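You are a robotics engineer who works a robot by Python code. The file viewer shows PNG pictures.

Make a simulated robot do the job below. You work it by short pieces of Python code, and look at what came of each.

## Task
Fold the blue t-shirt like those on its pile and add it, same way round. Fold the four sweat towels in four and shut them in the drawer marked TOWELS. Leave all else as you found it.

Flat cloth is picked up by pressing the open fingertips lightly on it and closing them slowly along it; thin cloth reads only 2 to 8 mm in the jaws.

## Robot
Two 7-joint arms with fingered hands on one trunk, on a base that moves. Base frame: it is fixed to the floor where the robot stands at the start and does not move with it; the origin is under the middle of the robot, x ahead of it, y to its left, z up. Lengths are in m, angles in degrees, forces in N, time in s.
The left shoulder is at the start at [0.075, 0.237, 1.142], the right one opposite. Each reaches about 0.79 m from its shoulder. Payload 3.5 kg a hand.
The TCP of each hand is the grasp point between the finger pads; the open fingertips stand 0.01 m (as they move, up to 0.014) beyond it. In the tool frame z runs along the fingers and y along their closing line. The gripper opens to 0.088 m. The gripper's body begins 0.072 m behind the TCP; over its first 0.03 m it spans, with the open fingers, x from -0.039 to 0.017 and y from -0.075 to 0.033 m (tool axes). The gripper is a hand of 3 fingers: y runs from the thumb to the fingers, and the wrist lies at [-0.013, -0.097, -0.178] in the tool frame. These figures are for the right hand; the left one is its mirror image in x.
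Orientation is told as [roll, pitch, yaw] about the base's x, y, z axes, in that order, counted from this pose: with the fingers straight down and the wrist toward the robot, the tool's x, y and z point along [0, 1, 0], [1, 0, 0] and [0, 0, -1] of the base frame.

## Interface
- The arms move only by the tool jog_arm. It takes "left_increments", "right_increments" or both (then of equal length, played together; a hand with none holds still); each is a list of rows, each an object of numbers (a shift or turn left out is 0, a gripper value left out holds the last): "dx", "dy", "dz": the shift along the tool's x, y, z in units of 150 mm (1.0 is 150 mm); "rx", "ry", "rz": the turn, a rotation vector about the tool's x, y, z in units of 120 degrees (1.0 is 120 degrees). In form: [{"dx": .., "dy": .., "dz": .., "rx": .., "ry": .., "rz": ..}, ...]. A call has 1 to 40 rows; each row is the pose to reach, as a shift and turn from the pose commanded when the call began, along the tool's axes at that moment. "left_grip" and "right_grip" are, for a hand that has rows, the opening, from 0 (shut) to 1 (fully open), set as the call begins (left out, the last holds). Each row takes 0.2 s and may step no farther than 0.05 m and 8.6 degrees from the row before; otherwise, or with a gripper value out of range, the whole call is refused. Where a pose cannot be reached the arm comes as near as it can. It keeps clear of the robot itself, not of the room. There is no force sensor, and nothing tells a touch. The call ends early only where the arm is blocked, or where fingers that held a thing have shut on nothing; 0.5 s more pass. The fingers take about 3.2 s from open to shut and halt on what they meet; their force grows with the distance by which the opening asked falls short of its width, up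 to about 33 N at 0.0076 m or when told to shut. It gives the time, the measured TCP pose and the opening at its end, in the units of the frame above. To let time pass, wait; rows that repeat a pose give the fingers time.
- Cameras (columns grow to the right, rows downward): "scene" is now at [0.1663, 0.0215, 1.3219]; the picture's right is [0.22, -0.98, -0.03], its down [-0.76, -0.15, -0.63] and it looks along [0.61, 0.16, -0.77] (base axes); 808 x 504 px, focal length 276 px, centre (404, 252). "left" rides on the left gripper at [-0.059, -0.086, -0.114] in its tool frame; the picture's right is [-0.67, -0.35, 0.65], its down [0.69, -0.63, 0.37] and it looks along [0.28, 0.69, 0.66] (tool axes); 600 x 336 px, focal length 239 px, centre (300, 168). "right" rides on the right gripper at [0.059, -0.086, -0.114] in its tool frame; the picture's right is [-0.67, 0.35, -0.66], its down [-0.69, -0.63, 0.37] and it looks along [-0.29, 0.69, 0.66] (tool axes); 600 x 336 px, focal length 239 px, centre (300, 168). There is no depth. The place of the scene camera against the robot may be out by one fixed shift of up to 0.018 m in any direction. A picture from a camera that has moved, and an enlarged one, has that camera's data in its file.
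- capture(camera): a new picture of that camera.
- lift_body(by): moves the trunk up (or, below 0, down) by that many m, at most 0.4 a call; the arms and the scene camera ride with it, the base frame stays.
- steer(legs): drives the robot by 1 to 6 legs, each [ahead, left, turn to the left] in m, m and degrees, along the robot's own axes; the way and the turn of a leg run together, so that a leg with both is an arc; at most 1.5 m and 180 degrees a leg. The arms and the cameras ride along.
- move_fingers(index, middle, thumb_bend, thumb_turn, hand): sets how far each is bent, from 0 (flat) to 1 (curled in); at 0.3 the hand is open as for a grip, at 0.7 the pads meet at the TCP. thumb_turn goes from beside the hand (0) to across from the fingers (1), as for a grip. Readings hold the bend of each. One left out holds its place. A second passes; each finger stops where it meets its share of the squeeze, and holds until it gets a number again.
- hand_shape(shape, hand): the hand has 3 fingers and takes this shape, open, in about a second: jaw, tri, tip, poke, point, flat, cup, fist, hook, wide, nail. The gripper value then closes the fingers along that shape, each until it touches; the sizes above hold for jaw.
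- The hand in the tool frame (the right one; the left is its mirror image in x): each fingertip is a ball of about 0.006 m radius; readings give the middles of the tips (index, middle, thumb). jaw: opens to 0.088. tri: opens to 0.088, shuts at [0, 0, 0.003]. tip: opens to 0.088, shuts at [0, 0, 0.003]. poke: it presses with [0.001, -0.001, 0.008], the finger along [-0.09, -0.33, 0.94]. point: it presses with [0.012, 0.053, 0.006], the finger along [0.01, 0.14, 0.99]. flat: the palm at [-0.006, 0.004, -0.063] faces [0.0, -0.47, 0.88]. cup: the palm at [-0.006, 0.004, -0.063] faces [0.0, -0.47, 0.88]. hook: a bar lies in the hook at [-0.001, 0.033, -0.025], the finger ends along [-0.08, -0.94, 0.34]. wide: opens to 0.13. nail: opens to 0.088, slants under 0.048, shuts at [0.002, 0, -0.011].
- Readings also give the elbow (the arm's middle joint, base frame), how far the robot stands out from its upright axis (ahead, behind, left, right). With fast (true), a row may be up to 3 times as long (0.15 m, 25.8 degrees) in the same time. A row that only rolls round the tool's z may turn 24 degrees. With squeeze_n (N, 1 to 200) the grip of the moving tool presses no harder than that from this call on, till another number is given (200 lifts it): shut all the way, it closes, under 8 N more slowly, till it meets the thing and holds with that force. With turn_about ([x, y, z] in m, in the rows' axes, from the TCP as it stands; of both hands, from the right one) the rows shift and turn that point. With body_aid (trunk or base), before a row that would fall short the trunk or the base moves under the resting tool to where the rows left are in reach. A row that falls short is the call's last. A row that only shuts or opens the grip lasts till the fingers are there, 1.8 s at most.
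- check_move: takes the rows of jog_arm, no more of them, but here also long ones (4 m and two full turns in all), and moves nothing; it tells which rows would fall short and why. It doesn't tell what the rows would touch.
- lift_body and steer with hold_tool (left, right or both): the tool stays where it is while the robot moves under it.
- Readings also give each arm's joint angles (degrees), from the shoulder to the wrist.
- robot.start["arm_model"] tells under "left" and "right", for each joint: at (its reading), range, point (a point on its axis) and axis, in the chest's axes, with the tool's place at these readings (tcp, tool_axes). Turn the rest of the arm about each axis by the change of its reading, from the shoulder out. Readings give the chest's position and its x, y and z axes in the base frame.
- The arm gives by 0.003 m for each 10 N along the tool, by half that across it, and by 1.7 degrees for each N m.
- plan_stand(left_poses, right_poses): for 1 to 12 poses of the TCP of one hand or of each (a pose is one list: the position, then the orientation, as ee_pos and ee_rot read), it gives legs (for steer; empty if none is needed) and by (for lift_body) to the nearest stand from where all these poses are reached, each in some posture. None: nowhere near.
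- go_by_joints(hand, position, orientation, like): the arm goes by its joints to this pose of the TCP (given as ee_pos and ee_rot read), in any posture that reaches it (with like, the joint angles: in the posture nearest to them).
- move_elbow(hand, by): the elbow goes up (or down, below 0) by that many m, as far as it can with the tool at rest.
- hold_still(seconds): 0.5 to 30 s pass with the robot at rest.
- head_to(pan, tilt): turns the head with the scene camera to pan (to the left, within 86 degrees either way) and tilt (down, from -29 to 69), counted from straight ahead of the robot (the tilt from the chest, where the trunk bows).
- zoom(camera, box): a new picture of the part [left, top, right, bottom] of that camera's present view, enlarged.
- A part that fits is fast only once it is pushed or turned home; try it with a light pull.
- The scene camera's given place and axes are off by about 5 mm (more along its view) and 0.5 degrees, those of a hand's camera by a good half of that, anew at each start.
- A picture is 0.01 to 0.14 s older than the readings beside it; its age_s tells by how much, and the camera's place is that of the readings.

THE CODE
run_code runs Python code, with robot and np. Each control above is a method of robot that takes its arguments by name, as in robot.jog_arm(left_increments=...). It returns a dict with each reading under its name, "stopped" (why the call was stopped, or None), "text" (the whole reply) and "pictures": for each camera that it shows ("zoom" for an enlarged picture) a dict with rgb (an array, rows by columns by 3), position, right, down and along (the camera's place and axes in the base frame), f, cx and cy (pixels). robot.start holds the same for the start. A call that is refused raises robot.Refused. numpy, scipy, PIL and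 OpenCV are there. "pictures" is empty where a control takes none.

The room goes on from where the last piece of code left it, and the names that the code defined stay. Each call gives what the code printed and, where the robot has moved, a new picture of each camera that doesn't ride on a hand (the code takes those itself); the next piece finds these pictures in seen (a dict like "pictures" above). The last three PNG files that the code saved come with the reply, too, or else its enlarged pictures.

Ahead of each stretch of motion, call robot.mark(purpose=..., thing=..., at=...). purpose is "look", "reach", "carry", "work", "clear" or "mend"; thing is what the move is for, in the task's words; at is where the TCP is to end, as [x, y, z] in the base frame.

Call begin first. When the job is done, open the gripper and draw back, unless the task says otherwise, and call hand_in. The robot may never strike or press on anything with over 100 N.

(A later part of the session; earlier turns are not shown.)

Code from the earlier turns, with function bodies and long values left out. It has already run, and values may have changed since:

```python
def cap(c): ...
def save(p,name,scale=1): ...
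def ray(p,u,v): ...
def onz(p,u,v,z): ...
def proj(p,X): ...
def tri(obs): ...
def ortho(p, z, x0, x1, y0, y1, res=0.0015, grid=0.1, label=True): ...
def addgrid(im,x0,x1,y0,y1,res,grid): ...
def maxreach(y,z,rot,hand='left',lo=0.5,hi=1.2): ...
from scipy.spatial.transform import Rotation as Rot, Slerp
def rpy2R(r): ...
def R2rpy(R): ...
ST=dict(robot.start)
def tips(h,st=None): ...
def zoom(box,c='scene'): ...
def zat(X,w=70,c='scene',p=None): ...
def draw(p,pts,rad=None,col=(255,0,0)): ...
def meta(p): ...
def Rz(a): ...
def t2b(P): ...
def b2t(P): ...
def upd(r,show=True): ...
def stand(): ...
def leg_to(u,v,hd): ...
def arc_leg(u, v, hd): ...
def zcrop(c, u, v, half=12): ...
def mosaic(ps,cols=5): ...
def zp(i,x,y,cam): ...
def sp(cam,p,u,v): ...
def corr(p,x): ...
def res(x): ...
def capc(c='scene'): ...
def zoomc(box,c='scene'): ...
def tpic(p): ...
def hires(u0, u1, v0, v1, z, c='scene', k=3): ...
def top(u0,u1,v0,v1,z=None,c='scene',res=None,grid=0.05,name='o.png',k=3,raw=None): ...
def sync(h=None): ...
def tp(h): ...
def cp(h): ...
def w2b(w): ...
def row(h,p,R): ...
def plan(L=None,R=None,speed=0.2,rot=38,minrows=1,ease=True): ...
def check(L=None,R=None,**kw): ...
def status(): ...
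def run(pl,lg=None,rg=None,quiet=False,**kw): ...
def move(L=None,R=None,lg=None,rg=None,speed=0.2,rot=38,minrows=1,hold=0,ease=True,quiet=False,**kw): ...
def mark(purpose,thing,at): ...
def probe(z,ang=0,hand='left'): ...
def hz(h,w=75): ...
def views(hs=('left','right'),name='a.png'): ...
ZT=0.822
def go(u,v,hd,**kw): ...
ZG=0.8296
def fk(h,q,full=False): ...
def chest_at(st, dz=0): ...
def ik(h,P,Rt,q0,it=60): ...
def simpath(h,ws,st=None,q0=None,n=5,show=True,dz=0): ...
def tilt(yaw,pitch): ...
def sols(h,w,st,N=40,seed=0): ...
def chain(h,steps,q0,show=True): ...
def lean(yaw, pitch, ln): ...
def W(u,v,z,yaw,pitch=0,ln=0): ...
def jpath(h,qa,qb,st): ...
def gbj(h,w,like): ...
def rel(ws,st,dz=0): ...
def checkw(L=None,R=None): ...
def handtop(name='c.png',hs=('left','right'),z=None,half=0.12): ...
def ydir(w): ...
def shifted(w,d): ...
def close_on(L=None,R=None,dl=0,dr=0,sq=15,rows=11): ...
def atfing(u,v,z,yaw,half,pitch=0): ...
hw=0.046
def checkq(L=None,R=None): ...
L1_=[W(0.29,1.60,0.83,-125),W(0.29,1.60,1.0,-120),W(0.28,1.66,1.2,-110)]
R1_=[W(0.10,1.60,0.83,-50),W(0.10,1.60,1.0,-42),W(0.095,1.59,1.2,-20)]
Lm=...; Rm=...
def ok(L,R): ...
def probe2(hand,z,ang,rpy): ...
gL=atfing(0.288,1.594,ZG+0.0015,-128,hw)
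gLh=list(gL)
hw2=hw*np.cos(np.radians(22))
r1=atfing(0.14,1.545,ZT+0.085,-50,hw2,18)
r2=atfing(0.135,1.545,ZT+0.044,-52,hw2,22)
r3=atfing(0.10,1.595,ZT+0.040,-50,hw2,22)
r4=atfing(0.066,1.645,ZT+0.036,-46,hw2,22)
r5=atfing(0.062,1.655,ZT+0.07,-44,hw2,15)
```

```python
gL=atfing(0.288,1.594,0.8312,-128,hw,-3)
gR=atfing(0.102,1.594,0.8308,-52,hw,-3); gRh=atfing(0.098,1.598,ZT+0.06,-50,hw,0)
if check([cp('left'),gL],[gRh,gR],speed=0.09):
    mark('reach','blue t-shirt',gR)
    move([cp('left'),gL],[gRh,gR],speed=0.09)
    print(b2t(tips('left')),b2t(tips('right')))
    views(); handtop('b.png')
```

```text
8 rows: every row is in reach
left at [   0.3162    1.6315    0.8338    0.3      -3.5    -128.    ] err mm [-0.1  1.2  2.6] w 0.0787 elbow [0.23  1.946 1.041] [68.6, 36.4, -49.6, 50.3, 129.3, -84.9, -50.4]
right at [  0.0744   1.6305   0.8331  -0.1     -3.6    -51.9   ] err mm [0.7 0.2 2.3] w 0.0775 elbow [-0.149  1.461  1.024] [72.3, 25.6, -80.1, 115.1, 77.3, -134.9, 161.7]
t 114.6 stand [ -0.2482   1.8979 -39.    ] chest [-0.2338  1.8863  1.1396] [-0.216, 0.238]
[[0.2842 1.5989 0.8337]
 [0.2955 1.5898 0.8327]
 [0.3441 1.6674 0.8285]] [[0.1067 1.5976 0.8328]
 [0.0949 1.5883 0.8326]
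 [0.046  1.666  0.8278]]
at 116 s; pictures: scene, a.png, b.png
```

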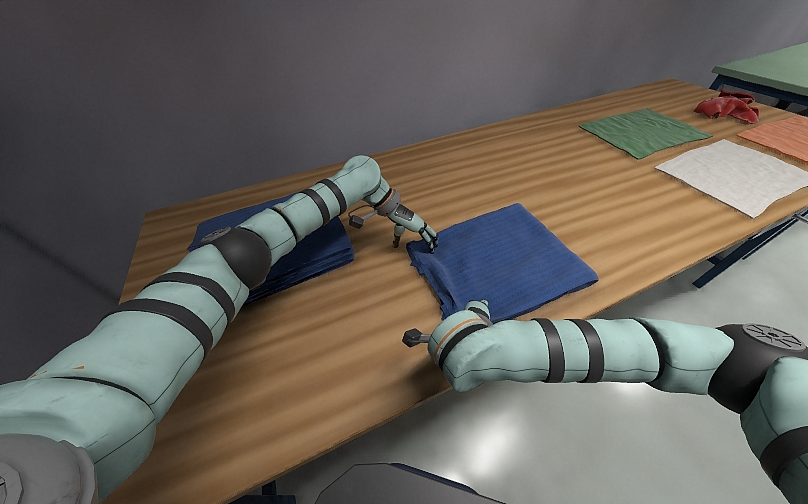

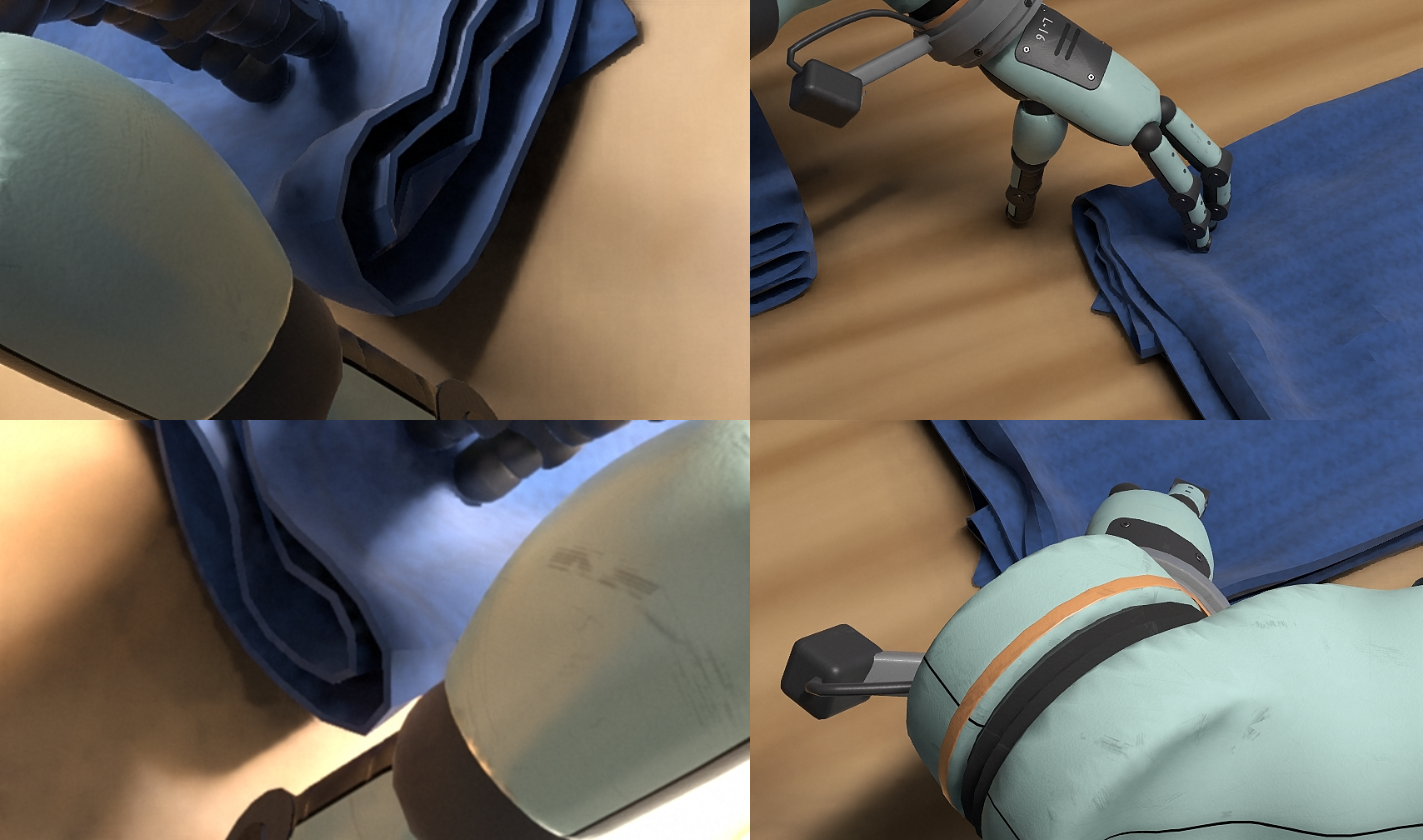

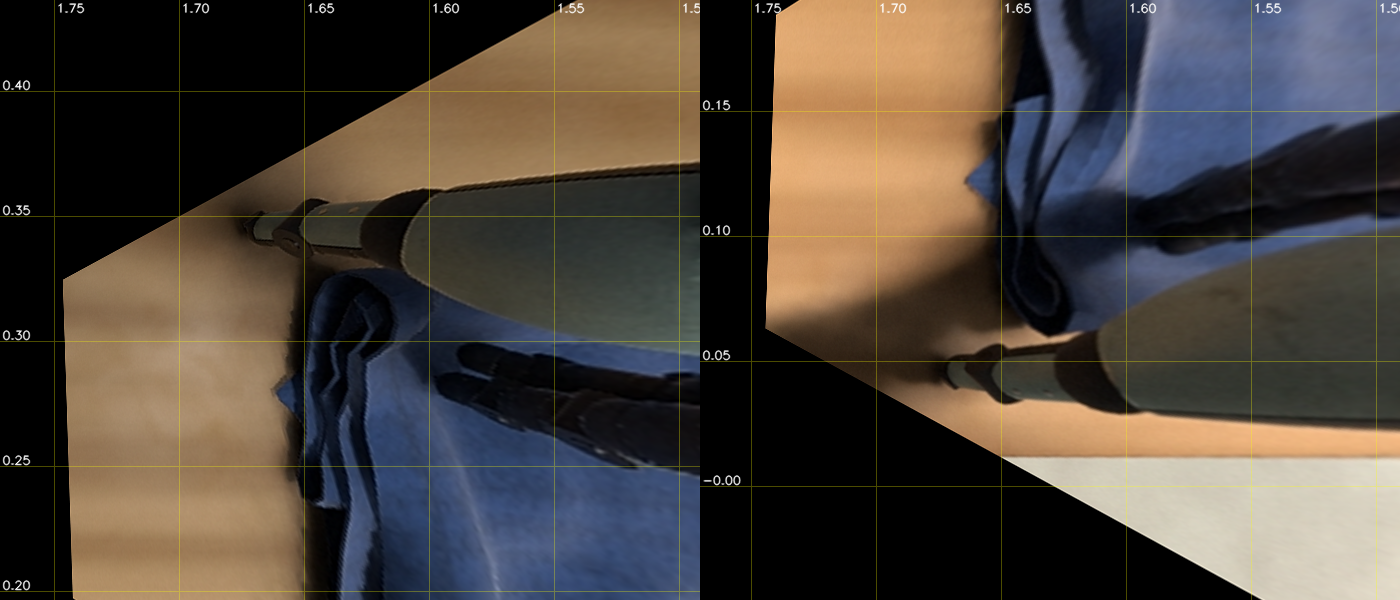

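```python
status()
gL2=atfing(0.288,1.594,0.8312,-128,0.005,-7); gR2=atfing(0.102,1.594,0.8308,-52,0.005,-7)
mark('work','blue t-shirt',gL2)
move([gL2],[gR2],lg=0,rg=0,minrows=14,ease=False,squeeze_n=20)
print(ST['left_fingertips'],ST['right_fingertips'])
views()
Lw=[W(0.291,1.595,ZT+0.03,-128,-7),W(0.292,1.585,ZT+0.075,-128,-4)]; Rw=[W(0.099,1.595,ZT+0.03,-52,-6),W(0.098,1.585,ZT+0.075,-50,-3)]
mark('carry','blue t-shirt',Lw[-1])
move(Lw,Rw,speed=0.1)
views(name='b.png')
save(np.vstack([cap('left')['rgb'],cap('right')['rgb']]),'c.png',1.5)
```

```text
left at [   0.3162    1.6315    0.8338    0.3      -3.5    -128.    ] err mm [-0.1  1.2  2.6] w 0.0787 elbow [0.23  1.946 1.041] [68.6, 36.4, -49.6, 50.3, 129.3, -84.9, -50.4]
right at [  0.0744   1.6305   0.8331  -0.1     -3.6    -51.9   ] err mm [0.7 0.2 2.3] w 0.0775 elbow [-0.149  1.461  1.024] [72.3, 25.6, -80.1, 115.1, 77.3, -134.9, 161.7]
t 114.6 stand [ -0.2482   1.8979 -39.    ] chest [-0.2338  1.8863  1.1396] [-0.216, 0.238]
left at [   0.2902    1.5988    0.8355    0.3      -7.1    -128.4   ] err mm [-0.8  0.9  4.3] w 0.0025 elbow [0.22  1.927 1.035] [69.0, 32.2, -48.4, 48.7, 128.9, -82.7, -50.9]
right at [  0.1      1.5976   0.8355   0.1     -7.6    -51.9   ] err mm [ 1.1 -0.3  4.7] w 0.0 elbow [-0.155  1.454  1.029] [72.6, 27.5, -79.5, 110.8, 68.8, -127.6, 153.0]
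t 119.5 stand [ -0.2482   1.8979 -39.    ] chest [-0.2345  1.8863  1.1396] [-0.216, 0.238]
[[-0.0044, 0.0013, 0.003], [0.0095, 0.0057, 0.0041], [0.0003, -0.0174, 0.0045]] [[0.0045, 0.0046, 0.0038], [-0.0094, 0.0068, 0.0028], [0.0015, -0.0122, 0.0043]]
left at [   0.2917    1.586     0.8969   -0.1      -4.2    -128.1   ] err mm [-0.3  1.  -0.1] w 0.0 elbow [0.231 1.92  1.073] [76.3, 35.0, -51.9, 52.6, 131.3, -86.0, -41.1]
right at [  0.0981   1.5855   0.896    0.1     -3.2    -50.1   ] err mm [ 0.1  0.5 -1. ] w 0.0 elbow [-0.158  1.433  1.068] [77.9, 33.0, -72.1, 116.1, 82.3, -129.8, 149.8]
t 127.2 stand [ -0.2482   1.8979 -39.    ] chest [-0.2319  1.8844  1.139 ] [-0.216, 0.238]
at 127 s; pictures: scene, a.png, b.png, c.png
```

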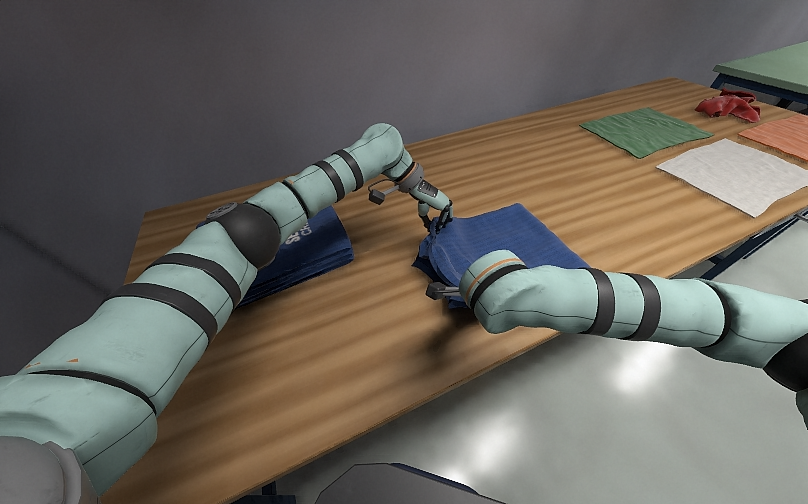

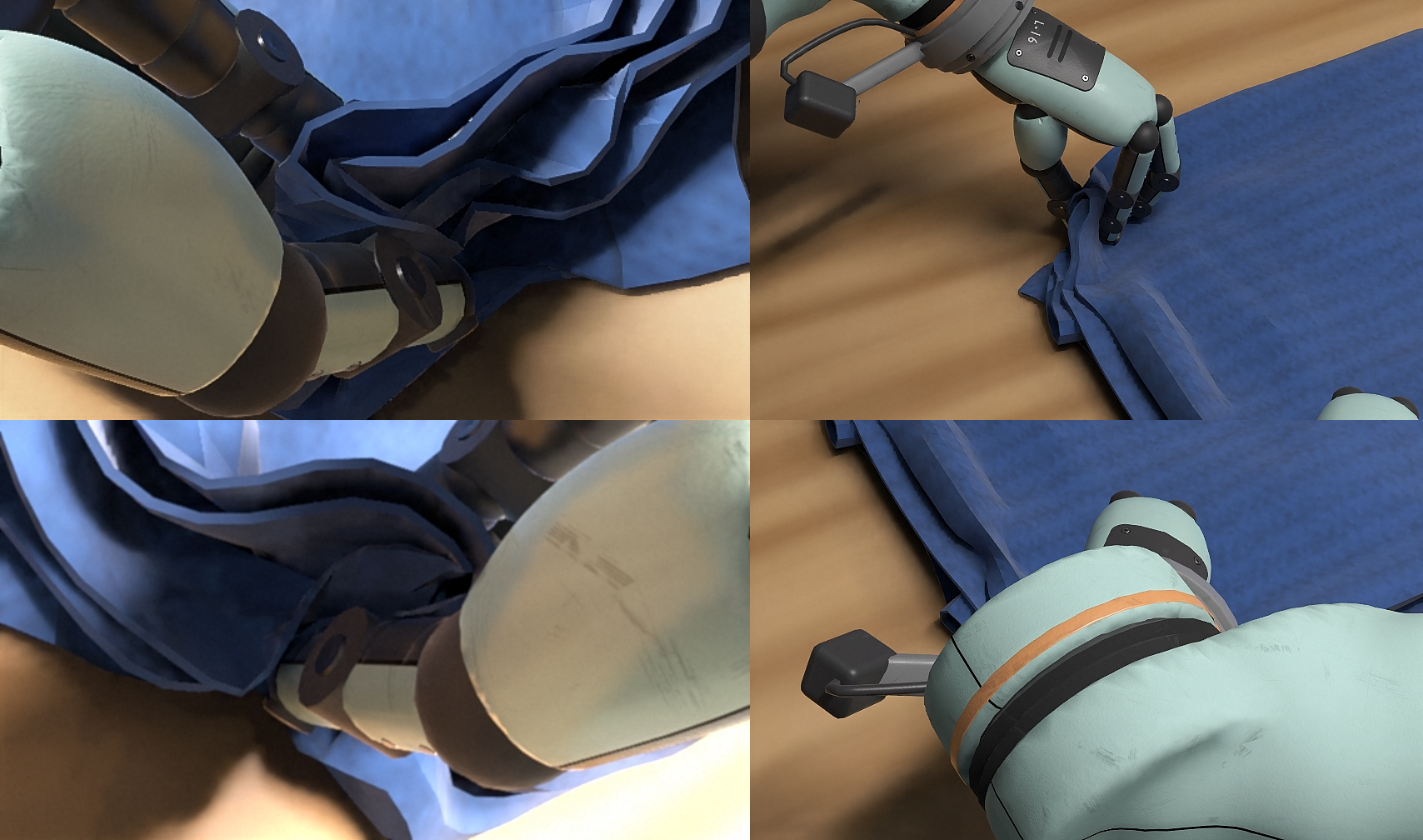

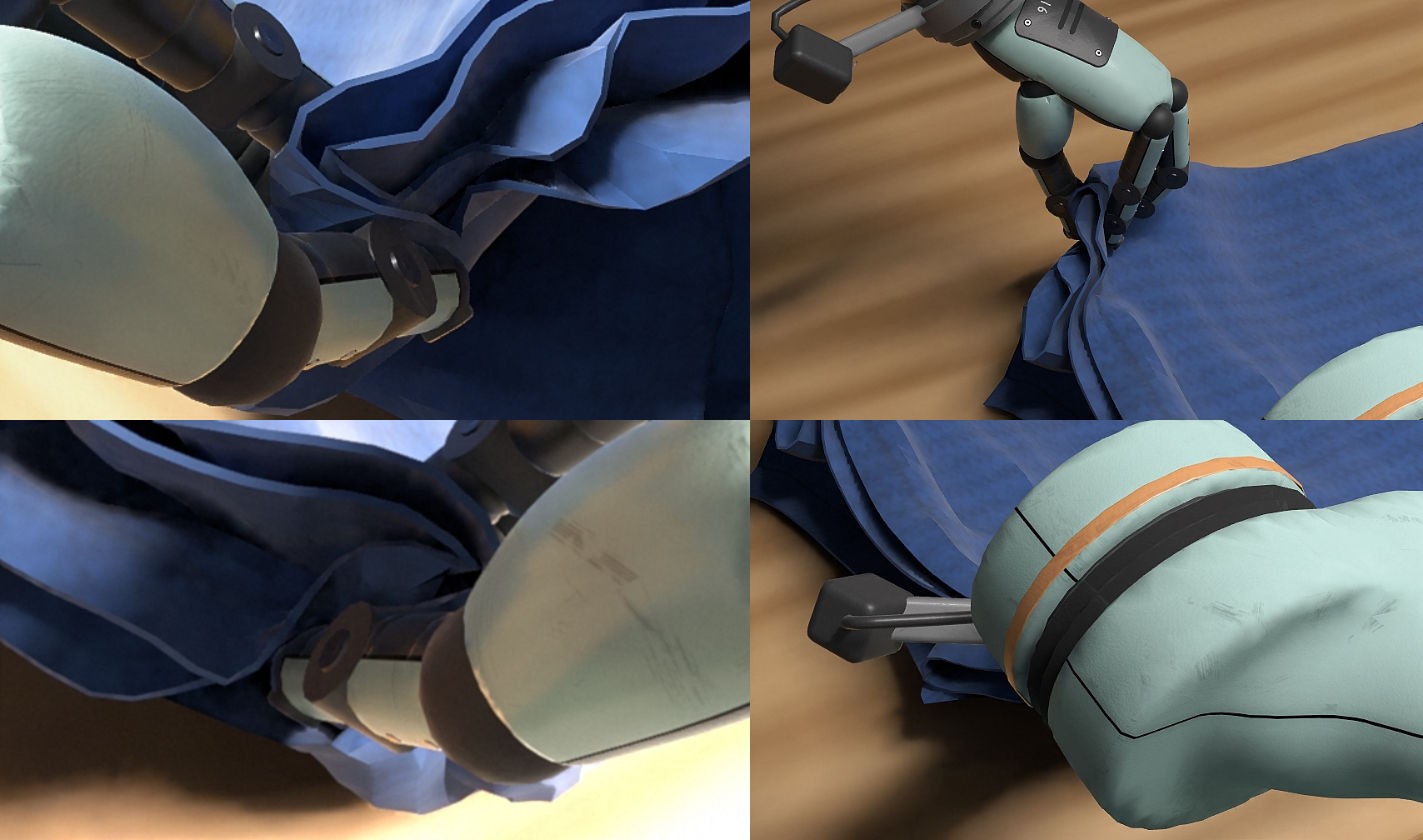

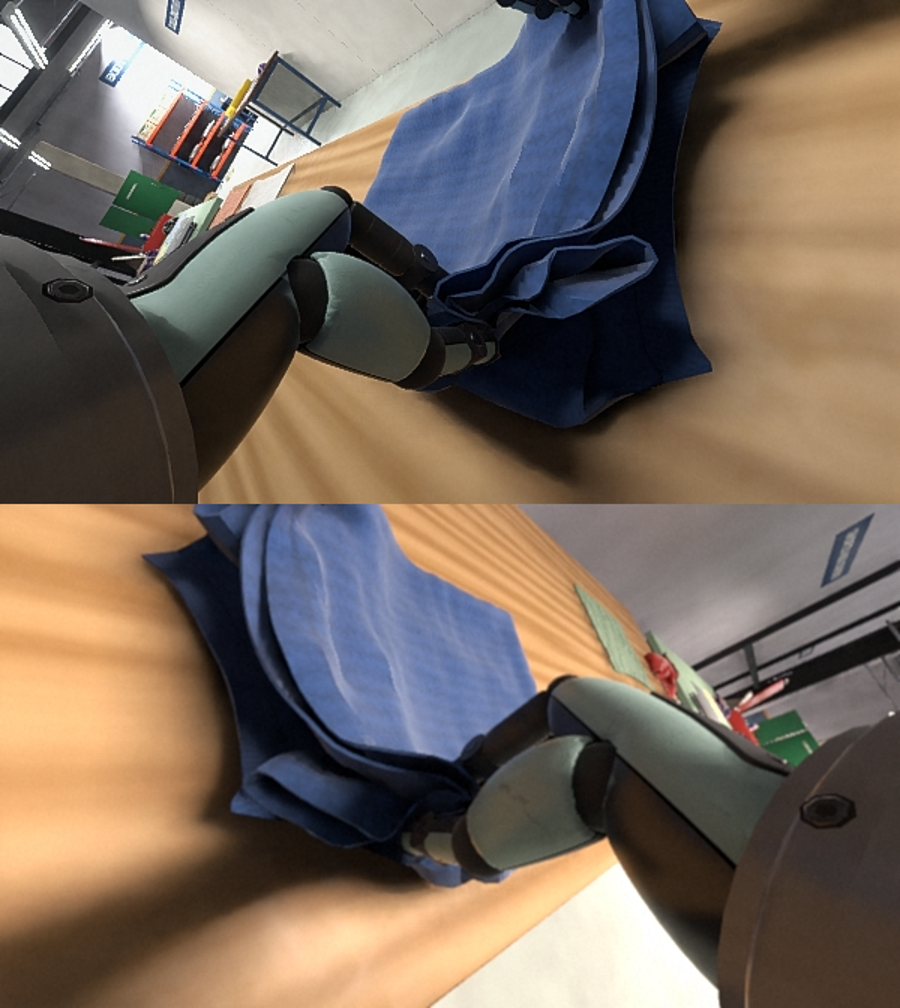

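```python
Lc=tpic(capc('left')); Rc=tpic(capc('right')); Sc=tpic(capc())
f15=lambda p,u,v,off=0:(p,u/1.5,(v-off)/1.5)
print('far collar tip',tri([f15(Lc,712,371),f15(Rc,142,554,504)]))
print('near collar tip',tri([f15(Lc,722,23),f15(Rc,231,807,504)]))
a=zoom([250,170,500,310],'left'); b=zoom([110,0,330,123],'right'); c=zoom([130,150,370,285],'right'); d=zoom([330,0,520,106],'left')
save(np.vstack([np.hstack([a['rgb'],b['rgb']]),np.hstack([c['rgb'],d['rgb']])]),'a.png',1.3)
save(zoom([385,195,520,320]),'b.png',1.5)
```

```text
far collar tip (array([0.2747, 1.6571, 0.8264]), [0.0006, 0.0006])
near collar tip (array([0.1236, 1.6476, 0.865 ]), [0.0012, 0.0012])
at 127 s; pictures: a.png, b.png
```

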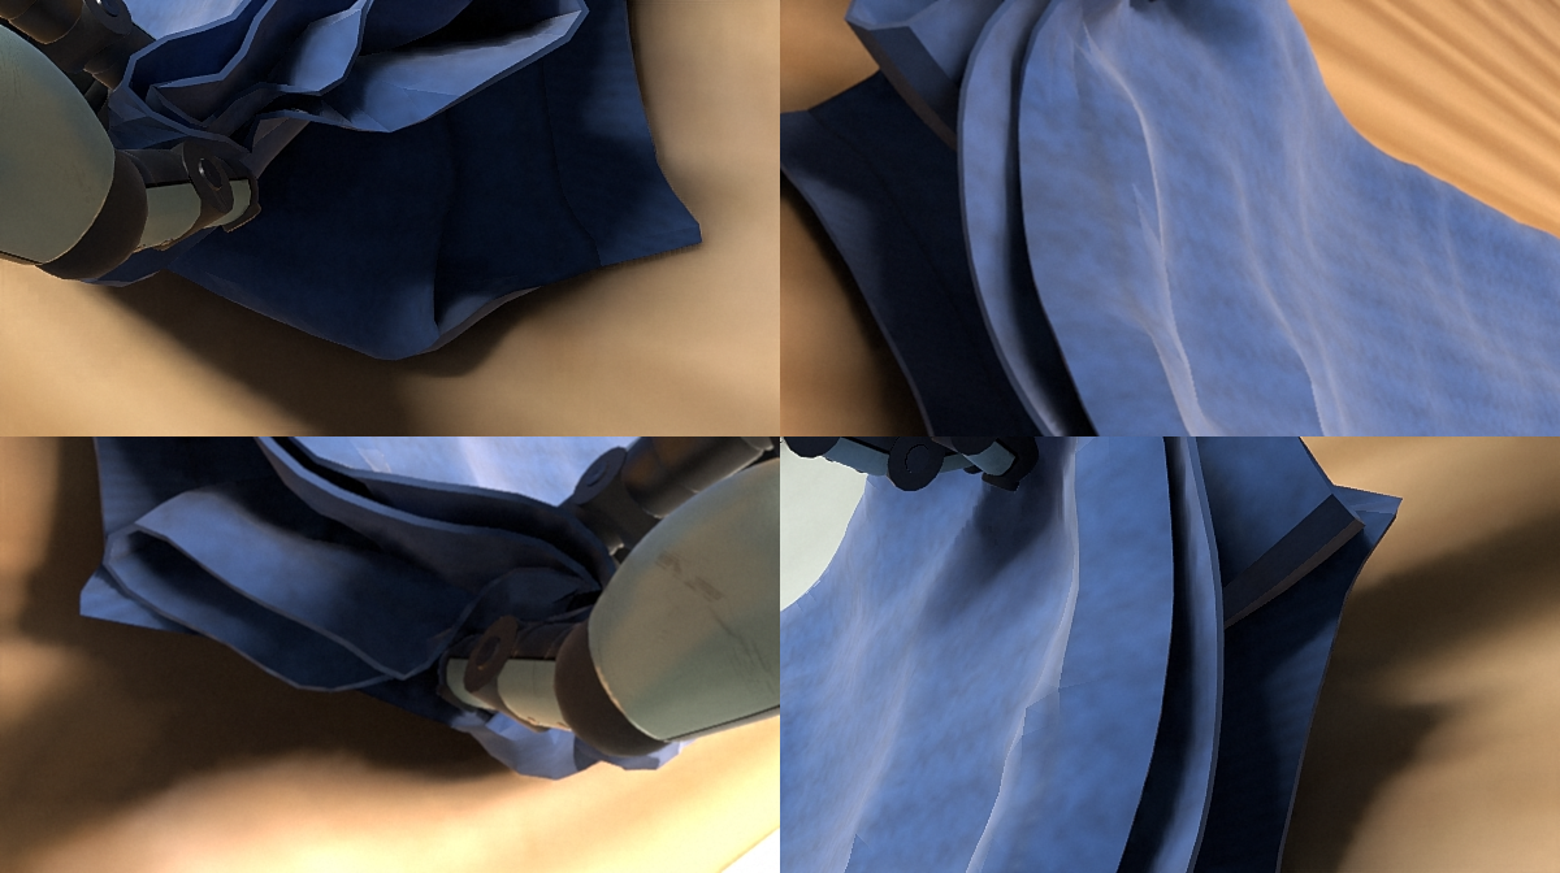

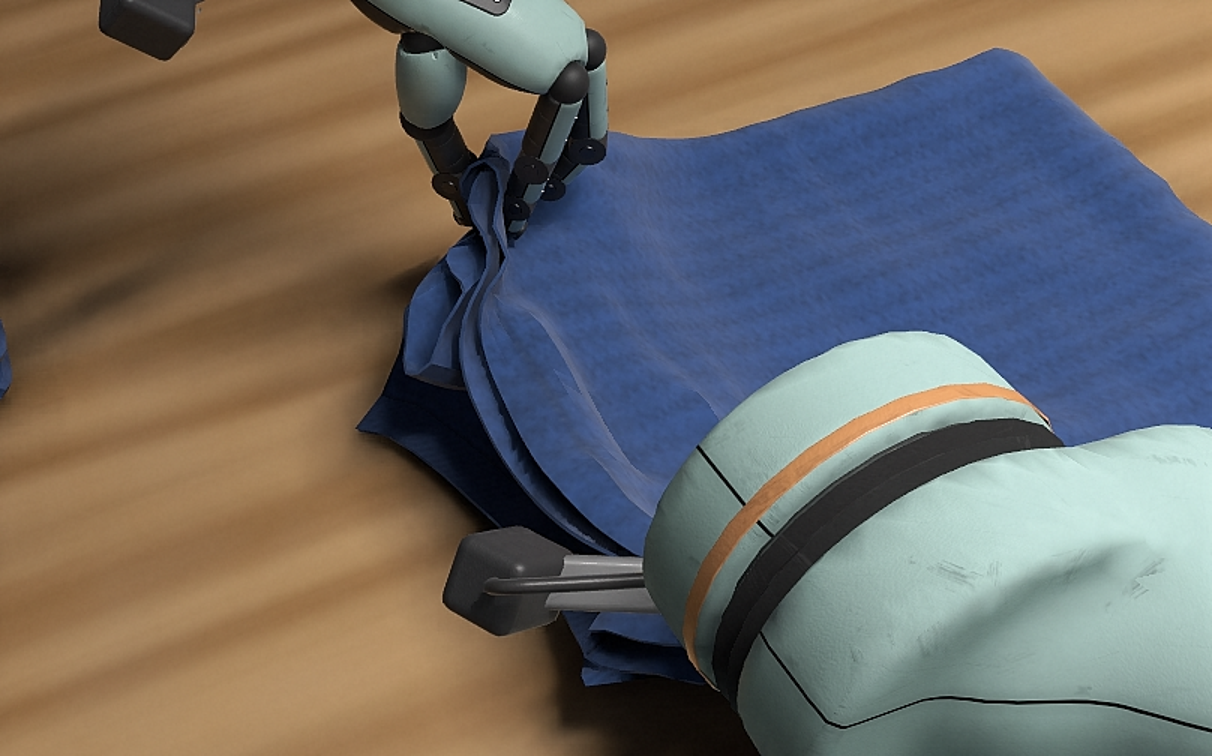

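```python
def by_tips(u,v,yaw,pitch,half,zthumb=None,zf=None,tz=0.003):
    # TCP pose with the fingertips over (u,v); height from thumb tip or finger tips
    R=rpy2R([0,pitch,yaw]); f=R@[0,half,tz+0.0007]; t=R@[0,-half,tz]
    z=zthumb-t[2] if zthumb is not None else zf-f[2]
    return [u-f[0],v-f[1],z,0,pitch,yaw]
mark('mend','blue t-shirt',[0.29,1.597,0.84])
move([W(0.291,1.597,0.843,-128,-3)],[W(0.099,1.595,0.852,-52,-5)],speed=0.08,quiet=True)
a=by_tips(0.287,1.592,-128,5,0.025,zf=0.840); b=by_tips(0.287,1.592,-128,4,0.046,zf=0.839)
move([a,b],lg=0.92,minrows=13,ease=False,quiet=True)
gL=by_tips(0.287,1.592,-128,-6,0.047,zthumb=0.8245)
move([gL],speed=0.05,rot=20)
print(b2t(tips('left')))
views(('left',)); handtop('b.png',('left',))
```

```text
left at [   0.316     1.6299    0.8329    0.       -6.     -128.2   ] err mm [0.  0.7 0.5] w 0.0794 elbow [0.229 1.946 1.037] [67.8, 36.1, -47.9, 49.3, 131.0, -85.7, -52.0]
right at [  0.0987   1.5955   0.8513  -0.1     -4.9    -52.    ] err mm [-0.3  0.5 -0.7] w 0.0 elbow [-0.154  1.448  1.039] [73.9, 28.9, -76.7, 112.4, 74.5, -129.2, 152.7]
t 133.1 stand [ -0.2482   1.8979 -39.    ] chest [-0.2322  1.8848  1.139 ] [-0.216, 0.238]
[[0.283  1.5964 0.8348]
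 [0.2938 1.5877 0.8347]
 [0.3452 1.6666 0.8259]]
at 133 s; pictures: scene, a.png, b.png
```

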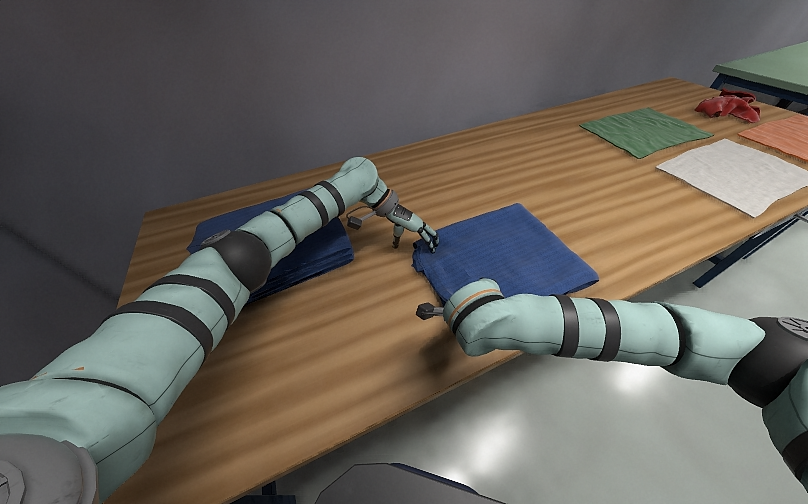

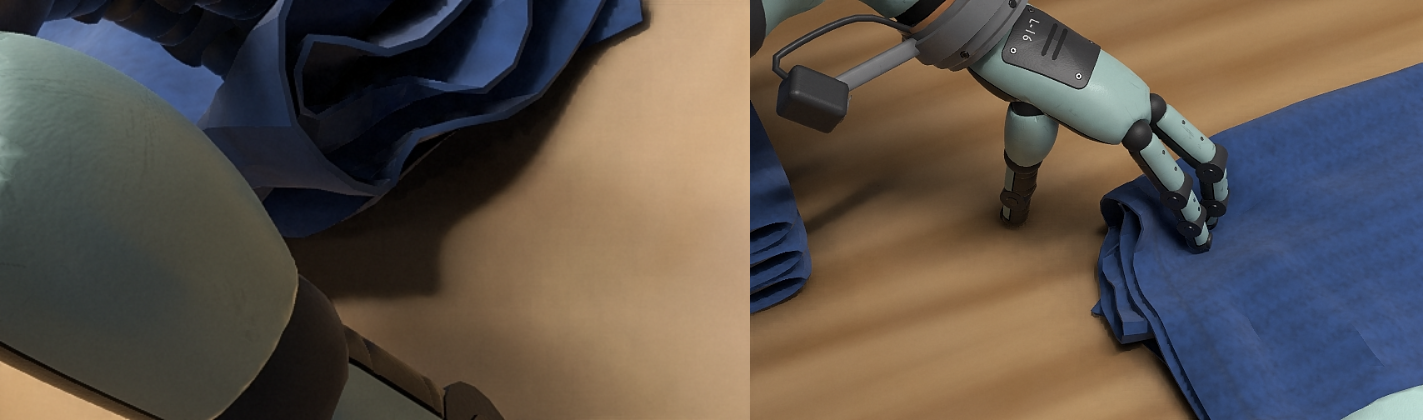

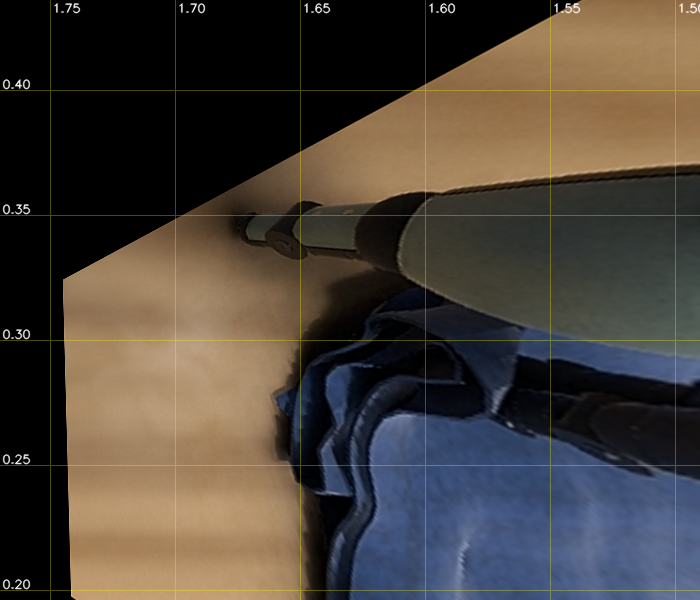

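```python
fu,fv=0.280,1.582
up=by_tips(0.2835,1.587,-128,-5,0.047,zf=0.843)
gL=by_tips(fu,fv,-128,-6.5,0.047,zthumb=0.823)
move([up,gL],speed=0.05,rot=20)
print(b2t(tips('left')))
def scoop_rows(h,fu,fv,yaw,half0,zt,dz,n,pmax=18):
    out=[]
    for i in range(1,n+1):
        half=half0+(0.007-half0)*i/n
        p=-min(pmax,np.degrees(np.arcsin(min(1,dz/(2*half)))))
        out.append(w2b(by_tips(fu,fv,yaw,p,half,zthumb=zt+0.002*(i/n)**3)))
    return out
pl={'left':scoop_rows('left',fu,fv,-128,0.047,0.823,0.0098,14,16)}
run(pl,lg=0,squeeze_n=25)
print(ST['left_fingertips'],b2t(tips('left')))
views(('left',),name='a.png')
Lw=[W(0.285,1.585,ZT+0.03,-128,-12),W(0.288,1.58,ZT+0.075,-128,-6)]; Rw=[W(0.099,1.595,ZT+0.04,-52,-5),W(0.098,1.587,ZT+0.075,-50,-3)]
mark('carry','blue t-shirt',Lw[-1])
move(Lw,Rw,speed=0.1)
views(name='b.png')
save(np.vstack([cap('left')['rgb'],cap('right')['rgb']]),'c.png',1.5)
```

```text
left at [   0.3095    1.6204    0.832     0.1      -6.3    -128.2   ] err mm [0.5 1.3 0.7] w 0.08 elbow [0.226 1.94  1.035] [68.1, 34.6, -47.8, 48.7, 130.1, -84.9, -51.9]
right at [  0.0986   1.5959   0.8515  -0.1     -4.9    -52.    ] err mm [-0.4  0.9 -0.5] w 0.0 elbow [-0.154  1.449  1.039] [73.9, 28.9, -76.7, 112.4, 74.5, -129.2, 152.7]
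t 134.5 stand [ -0.2482   1.8979 -39.    ] chest [-0.2324  1.8853  1.1391] [-0.216, 0.238]
[[0.2773 1.5876 0.8345]
 [0.2881 1.5782 0.8343]
 [0.3386 1.6571 0.8247]]
left at [   0.2856    1.5897    0.8357    0.4     -15.8    -128.3   ] err mm [0.9 1.6 5.9] w 0.0003 elbow [0.214 1.926 1.021] [66.6, 30.2, -42.9, 45.1, 133.7, -83.3, -57.2]
right at [  0.0981   1.5959   0.8517  -0.1     -4.9    -52.    ] err mm [-0.9  0.9 -0.3] w 0.0 elbow [-0.154  1.449  1.038] [73.9, 28.9, -76.6, 112.2, 74.4, -128.9, 152.4]
t 138.2 stand [ -0.2482   1.8979 -39.    ] chest [-0.2337  1.886   1.1391] [-0.216, 0.238]
[[-0.0059, 0.0017, 0.003], [0.0101, 0.005, 0.0057], [-0.0003, -0.0172, 0.0041]] [[0.2795 1.5914 0.8332]
 [0.2897 1.5785 0.8316]
 [0.295  1.602  0.8271]]
left at [   0.2885    1.5808    0.8972    0.1      -6.3    -128.1   ] err mm [0.5 0.8 0.2] w 0.0 elbow [0.23 1.92 1.07] [75.7, 34.5, -51.0, 52.3, 132.0, -85.1, -42.4]
right at [  0.0983   1.5875   0.8962  -0.2     -3.     -49.9   ] err mm [ 0.3  0.5 -0.8] w 0.0 elbow [-0.157  1.434  1.067] [77.9, 32.7, -71.9, 115.9, 82.9, -130.2, 149.7]
t 140.3 stand [ -0.2482   1.8979 -39.    ] chest [-0.2318  1.8843  1.1388] [-0.216, 0.238]
at 141 s; pictures: scene, a.png, b.png, c.png
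```

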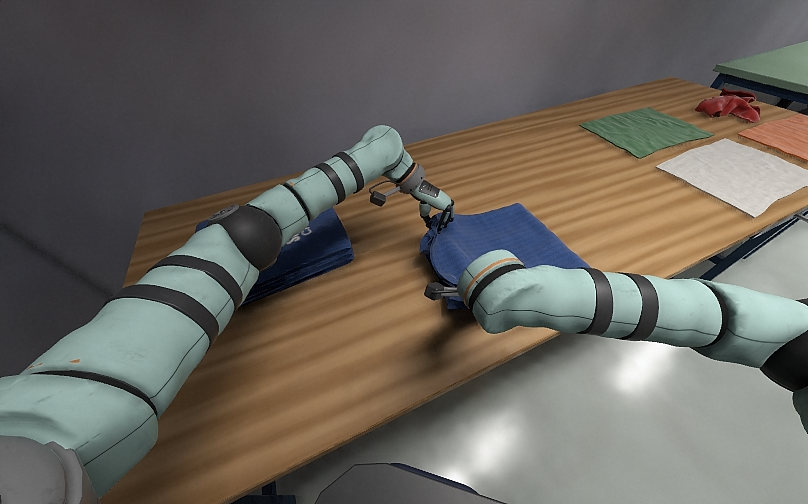

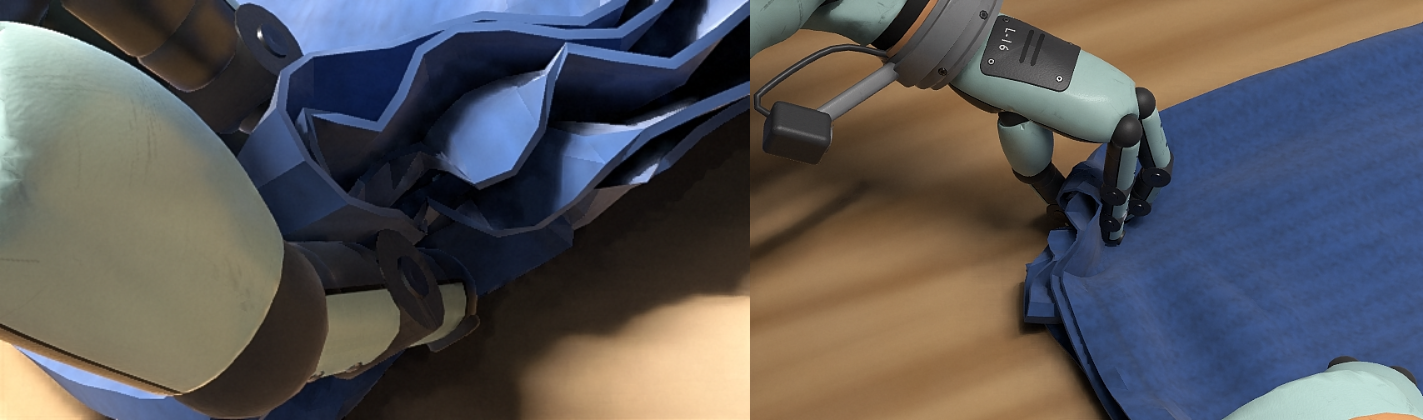

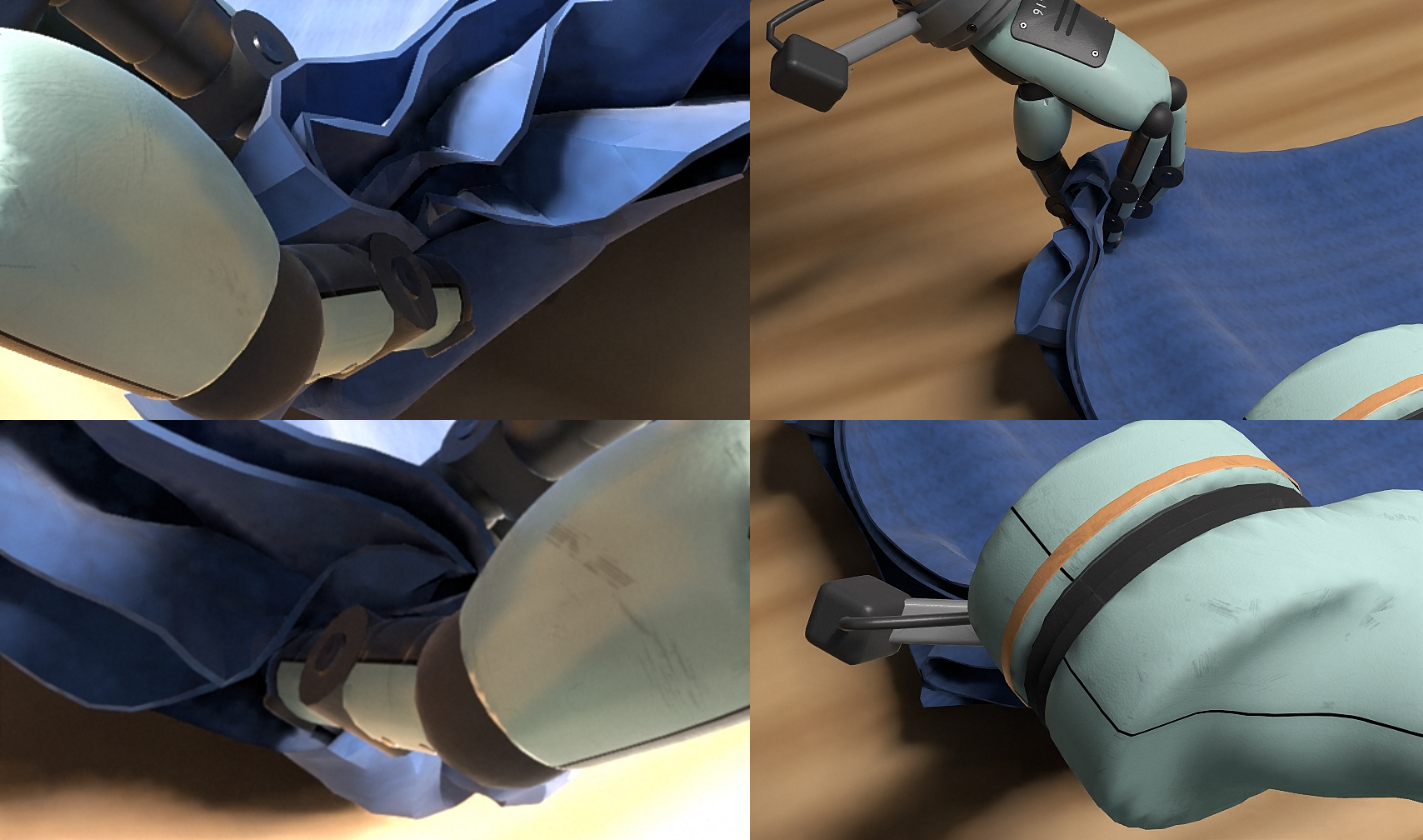

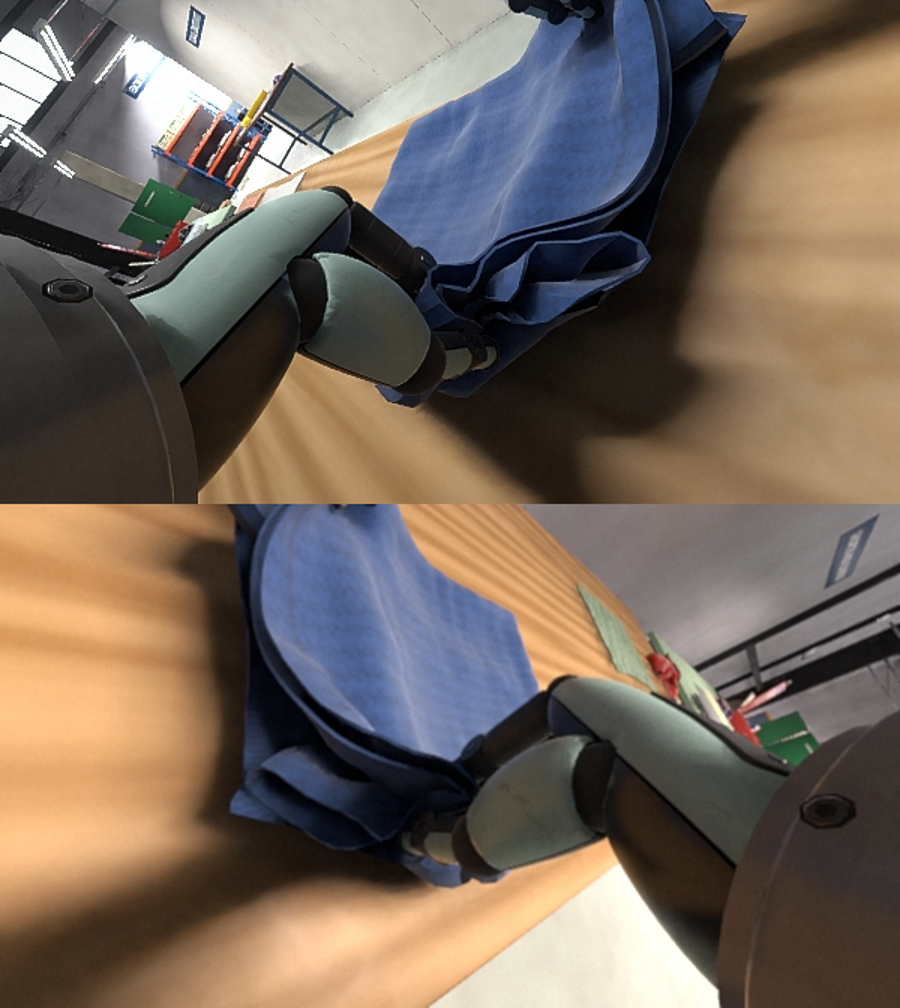

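```python
SEP=0.189
def pair(u,v,z,phi,ly,ry,ll=0,lr=0,pl=0,pr=0):
    d=SEP/2*np.array([np.cos(np.radians(phi)),np.sin(np.radians(phi))])
    return W(u+d[0],v+d[1],z,ly,pl,ll),W(u-d[0],v-d[1],z,ry,pr,lr)
def pairs(lst):
    P=[pair(*a) for a in lst]; return [p[0] for p in P],[p[1] for p in P]
A=[(0.193,1.565,0.98,-2,-126,-47),(0.19,1.555,1.08,2,-122,-42),(0.18,1.565,1.16,17,-110,-30),(0.168,1.58,1.20,34,-96,-16),(0.16,1.595,1.21,51,-82,-2)]
LA,RA=pairs(A)
s3a=[-0.168,1.75,22]; s3=[-0.168,1.92,30]
c0=Rz(22)@Rz(39)@(np.array([0.16,1.595,0])-[*stand()[:2],0])+[*s3a[:2],0]; print(c0)
B=[(c0[0],c0[1],1.21,112,-21,59),(0.37,1.89,1.21,136,-3,73,5,8),(0.44,1.83,1.21,160,14,87,10,17),(0.48,1.785,1.205,183,28,98,15,25)]
LB,RB=pairs(B)
check(LA,RA,speed=0.14,rot=30)
checkw(LA+rel(LB,s3a),RA+rel(RB,s3a))
```

```text
[0.2948 1.9602 0.    ]
16 rows: every row is in reach
every row is in reach
at 141 s; pictures: scene
```

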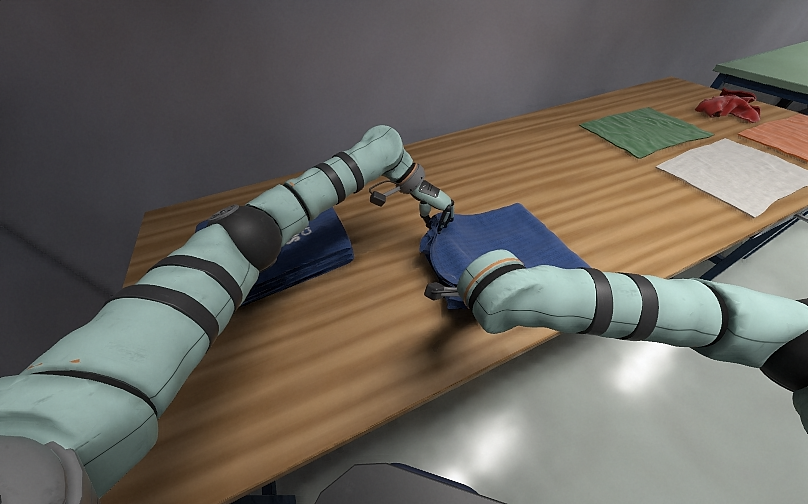

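```python
mark('carry','blue t-shirt',LA[-1])
move(LA,RA,speed=0.13,rot=28)
save(zoom([250,0,600,400]),'a.png',1.5)
save(np.vstack([cap('left')['rgb'],cap('right')['rgb']]),'c.png',1.5)
```

```text
left at [  0.2198   1.6701   1.2098  -0.2      0.     -82.3   ] err mm [ 0.4  1.7 -0.2] w 0.0 elbow [0.237 2.033 1.275] [111.2, 67.1, -61.9, 96.8, 131.0, -90.5, 44.0]
right at [ 0.1004  1.523   1.2103  0.      0.1    -2.3   ] err mm [-0.1  1.5  0.3] w 0.0 elbow [-0.172  1.412  1.185] [94.0, 41.9, -26.6, 95.8, 123.0, -131.7, 77.2]
t 145.5 stand [ -0.2482   1.8979 -39.    ] chest [-0.232   1.8844  1.1385] [-0.216, 0.238]
at 146 s; pictures: scene, a.png, c.png
```

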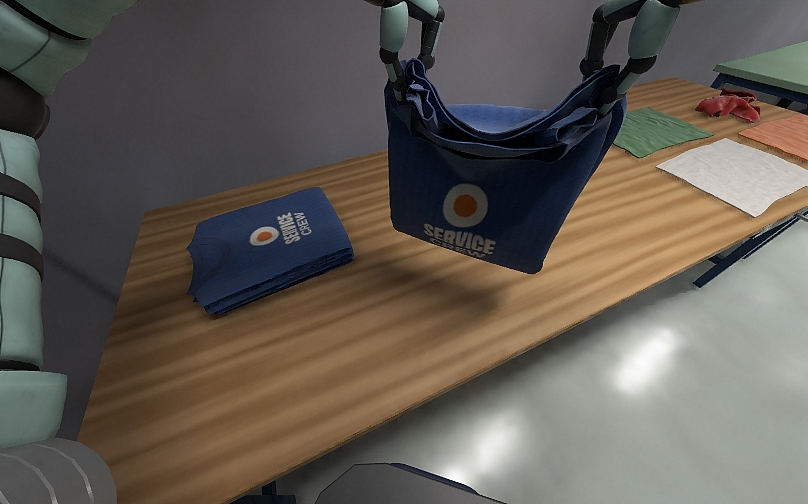

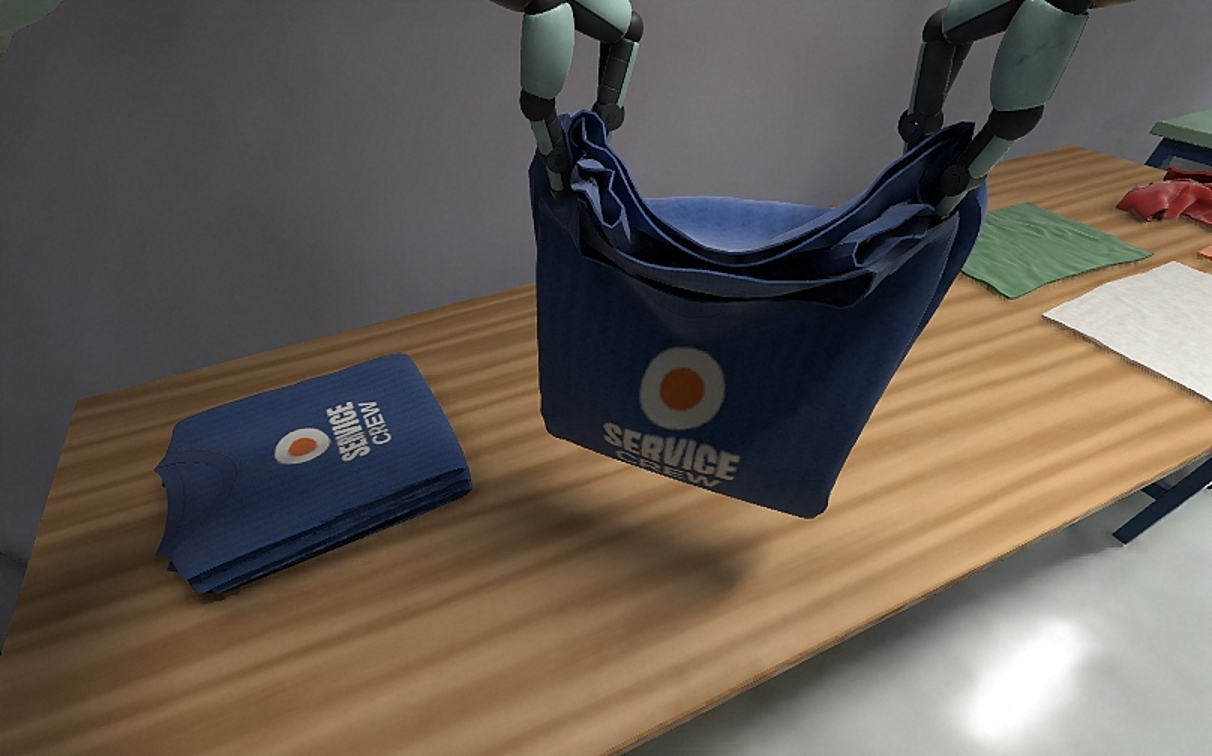

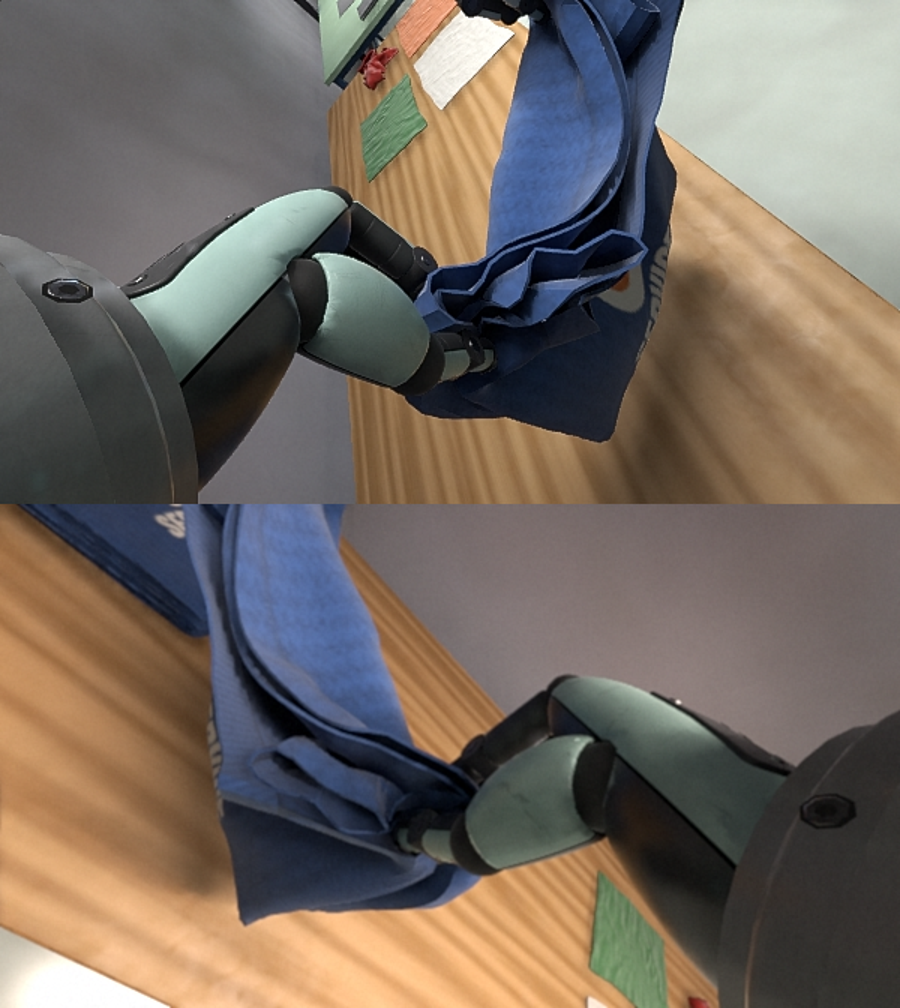

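```python
Lc=tpic(capc('left')); Rc=tpic(capc('right')); Sc=tpic(capc())
print(tri([(Sc,394,229),f15(Lc,608,440)]),tri([(Sc,540,273),f15(Rc,243,922,504)]))
```

```text
(array([0.2638, 1.6924, 0.9691]), [0.0015, 0.0015]) (array([0.0726, 1.515 , 0.9625]), [0.0019, 0.0019])
at 146 s; pictures: none, as the robot has not moved
```

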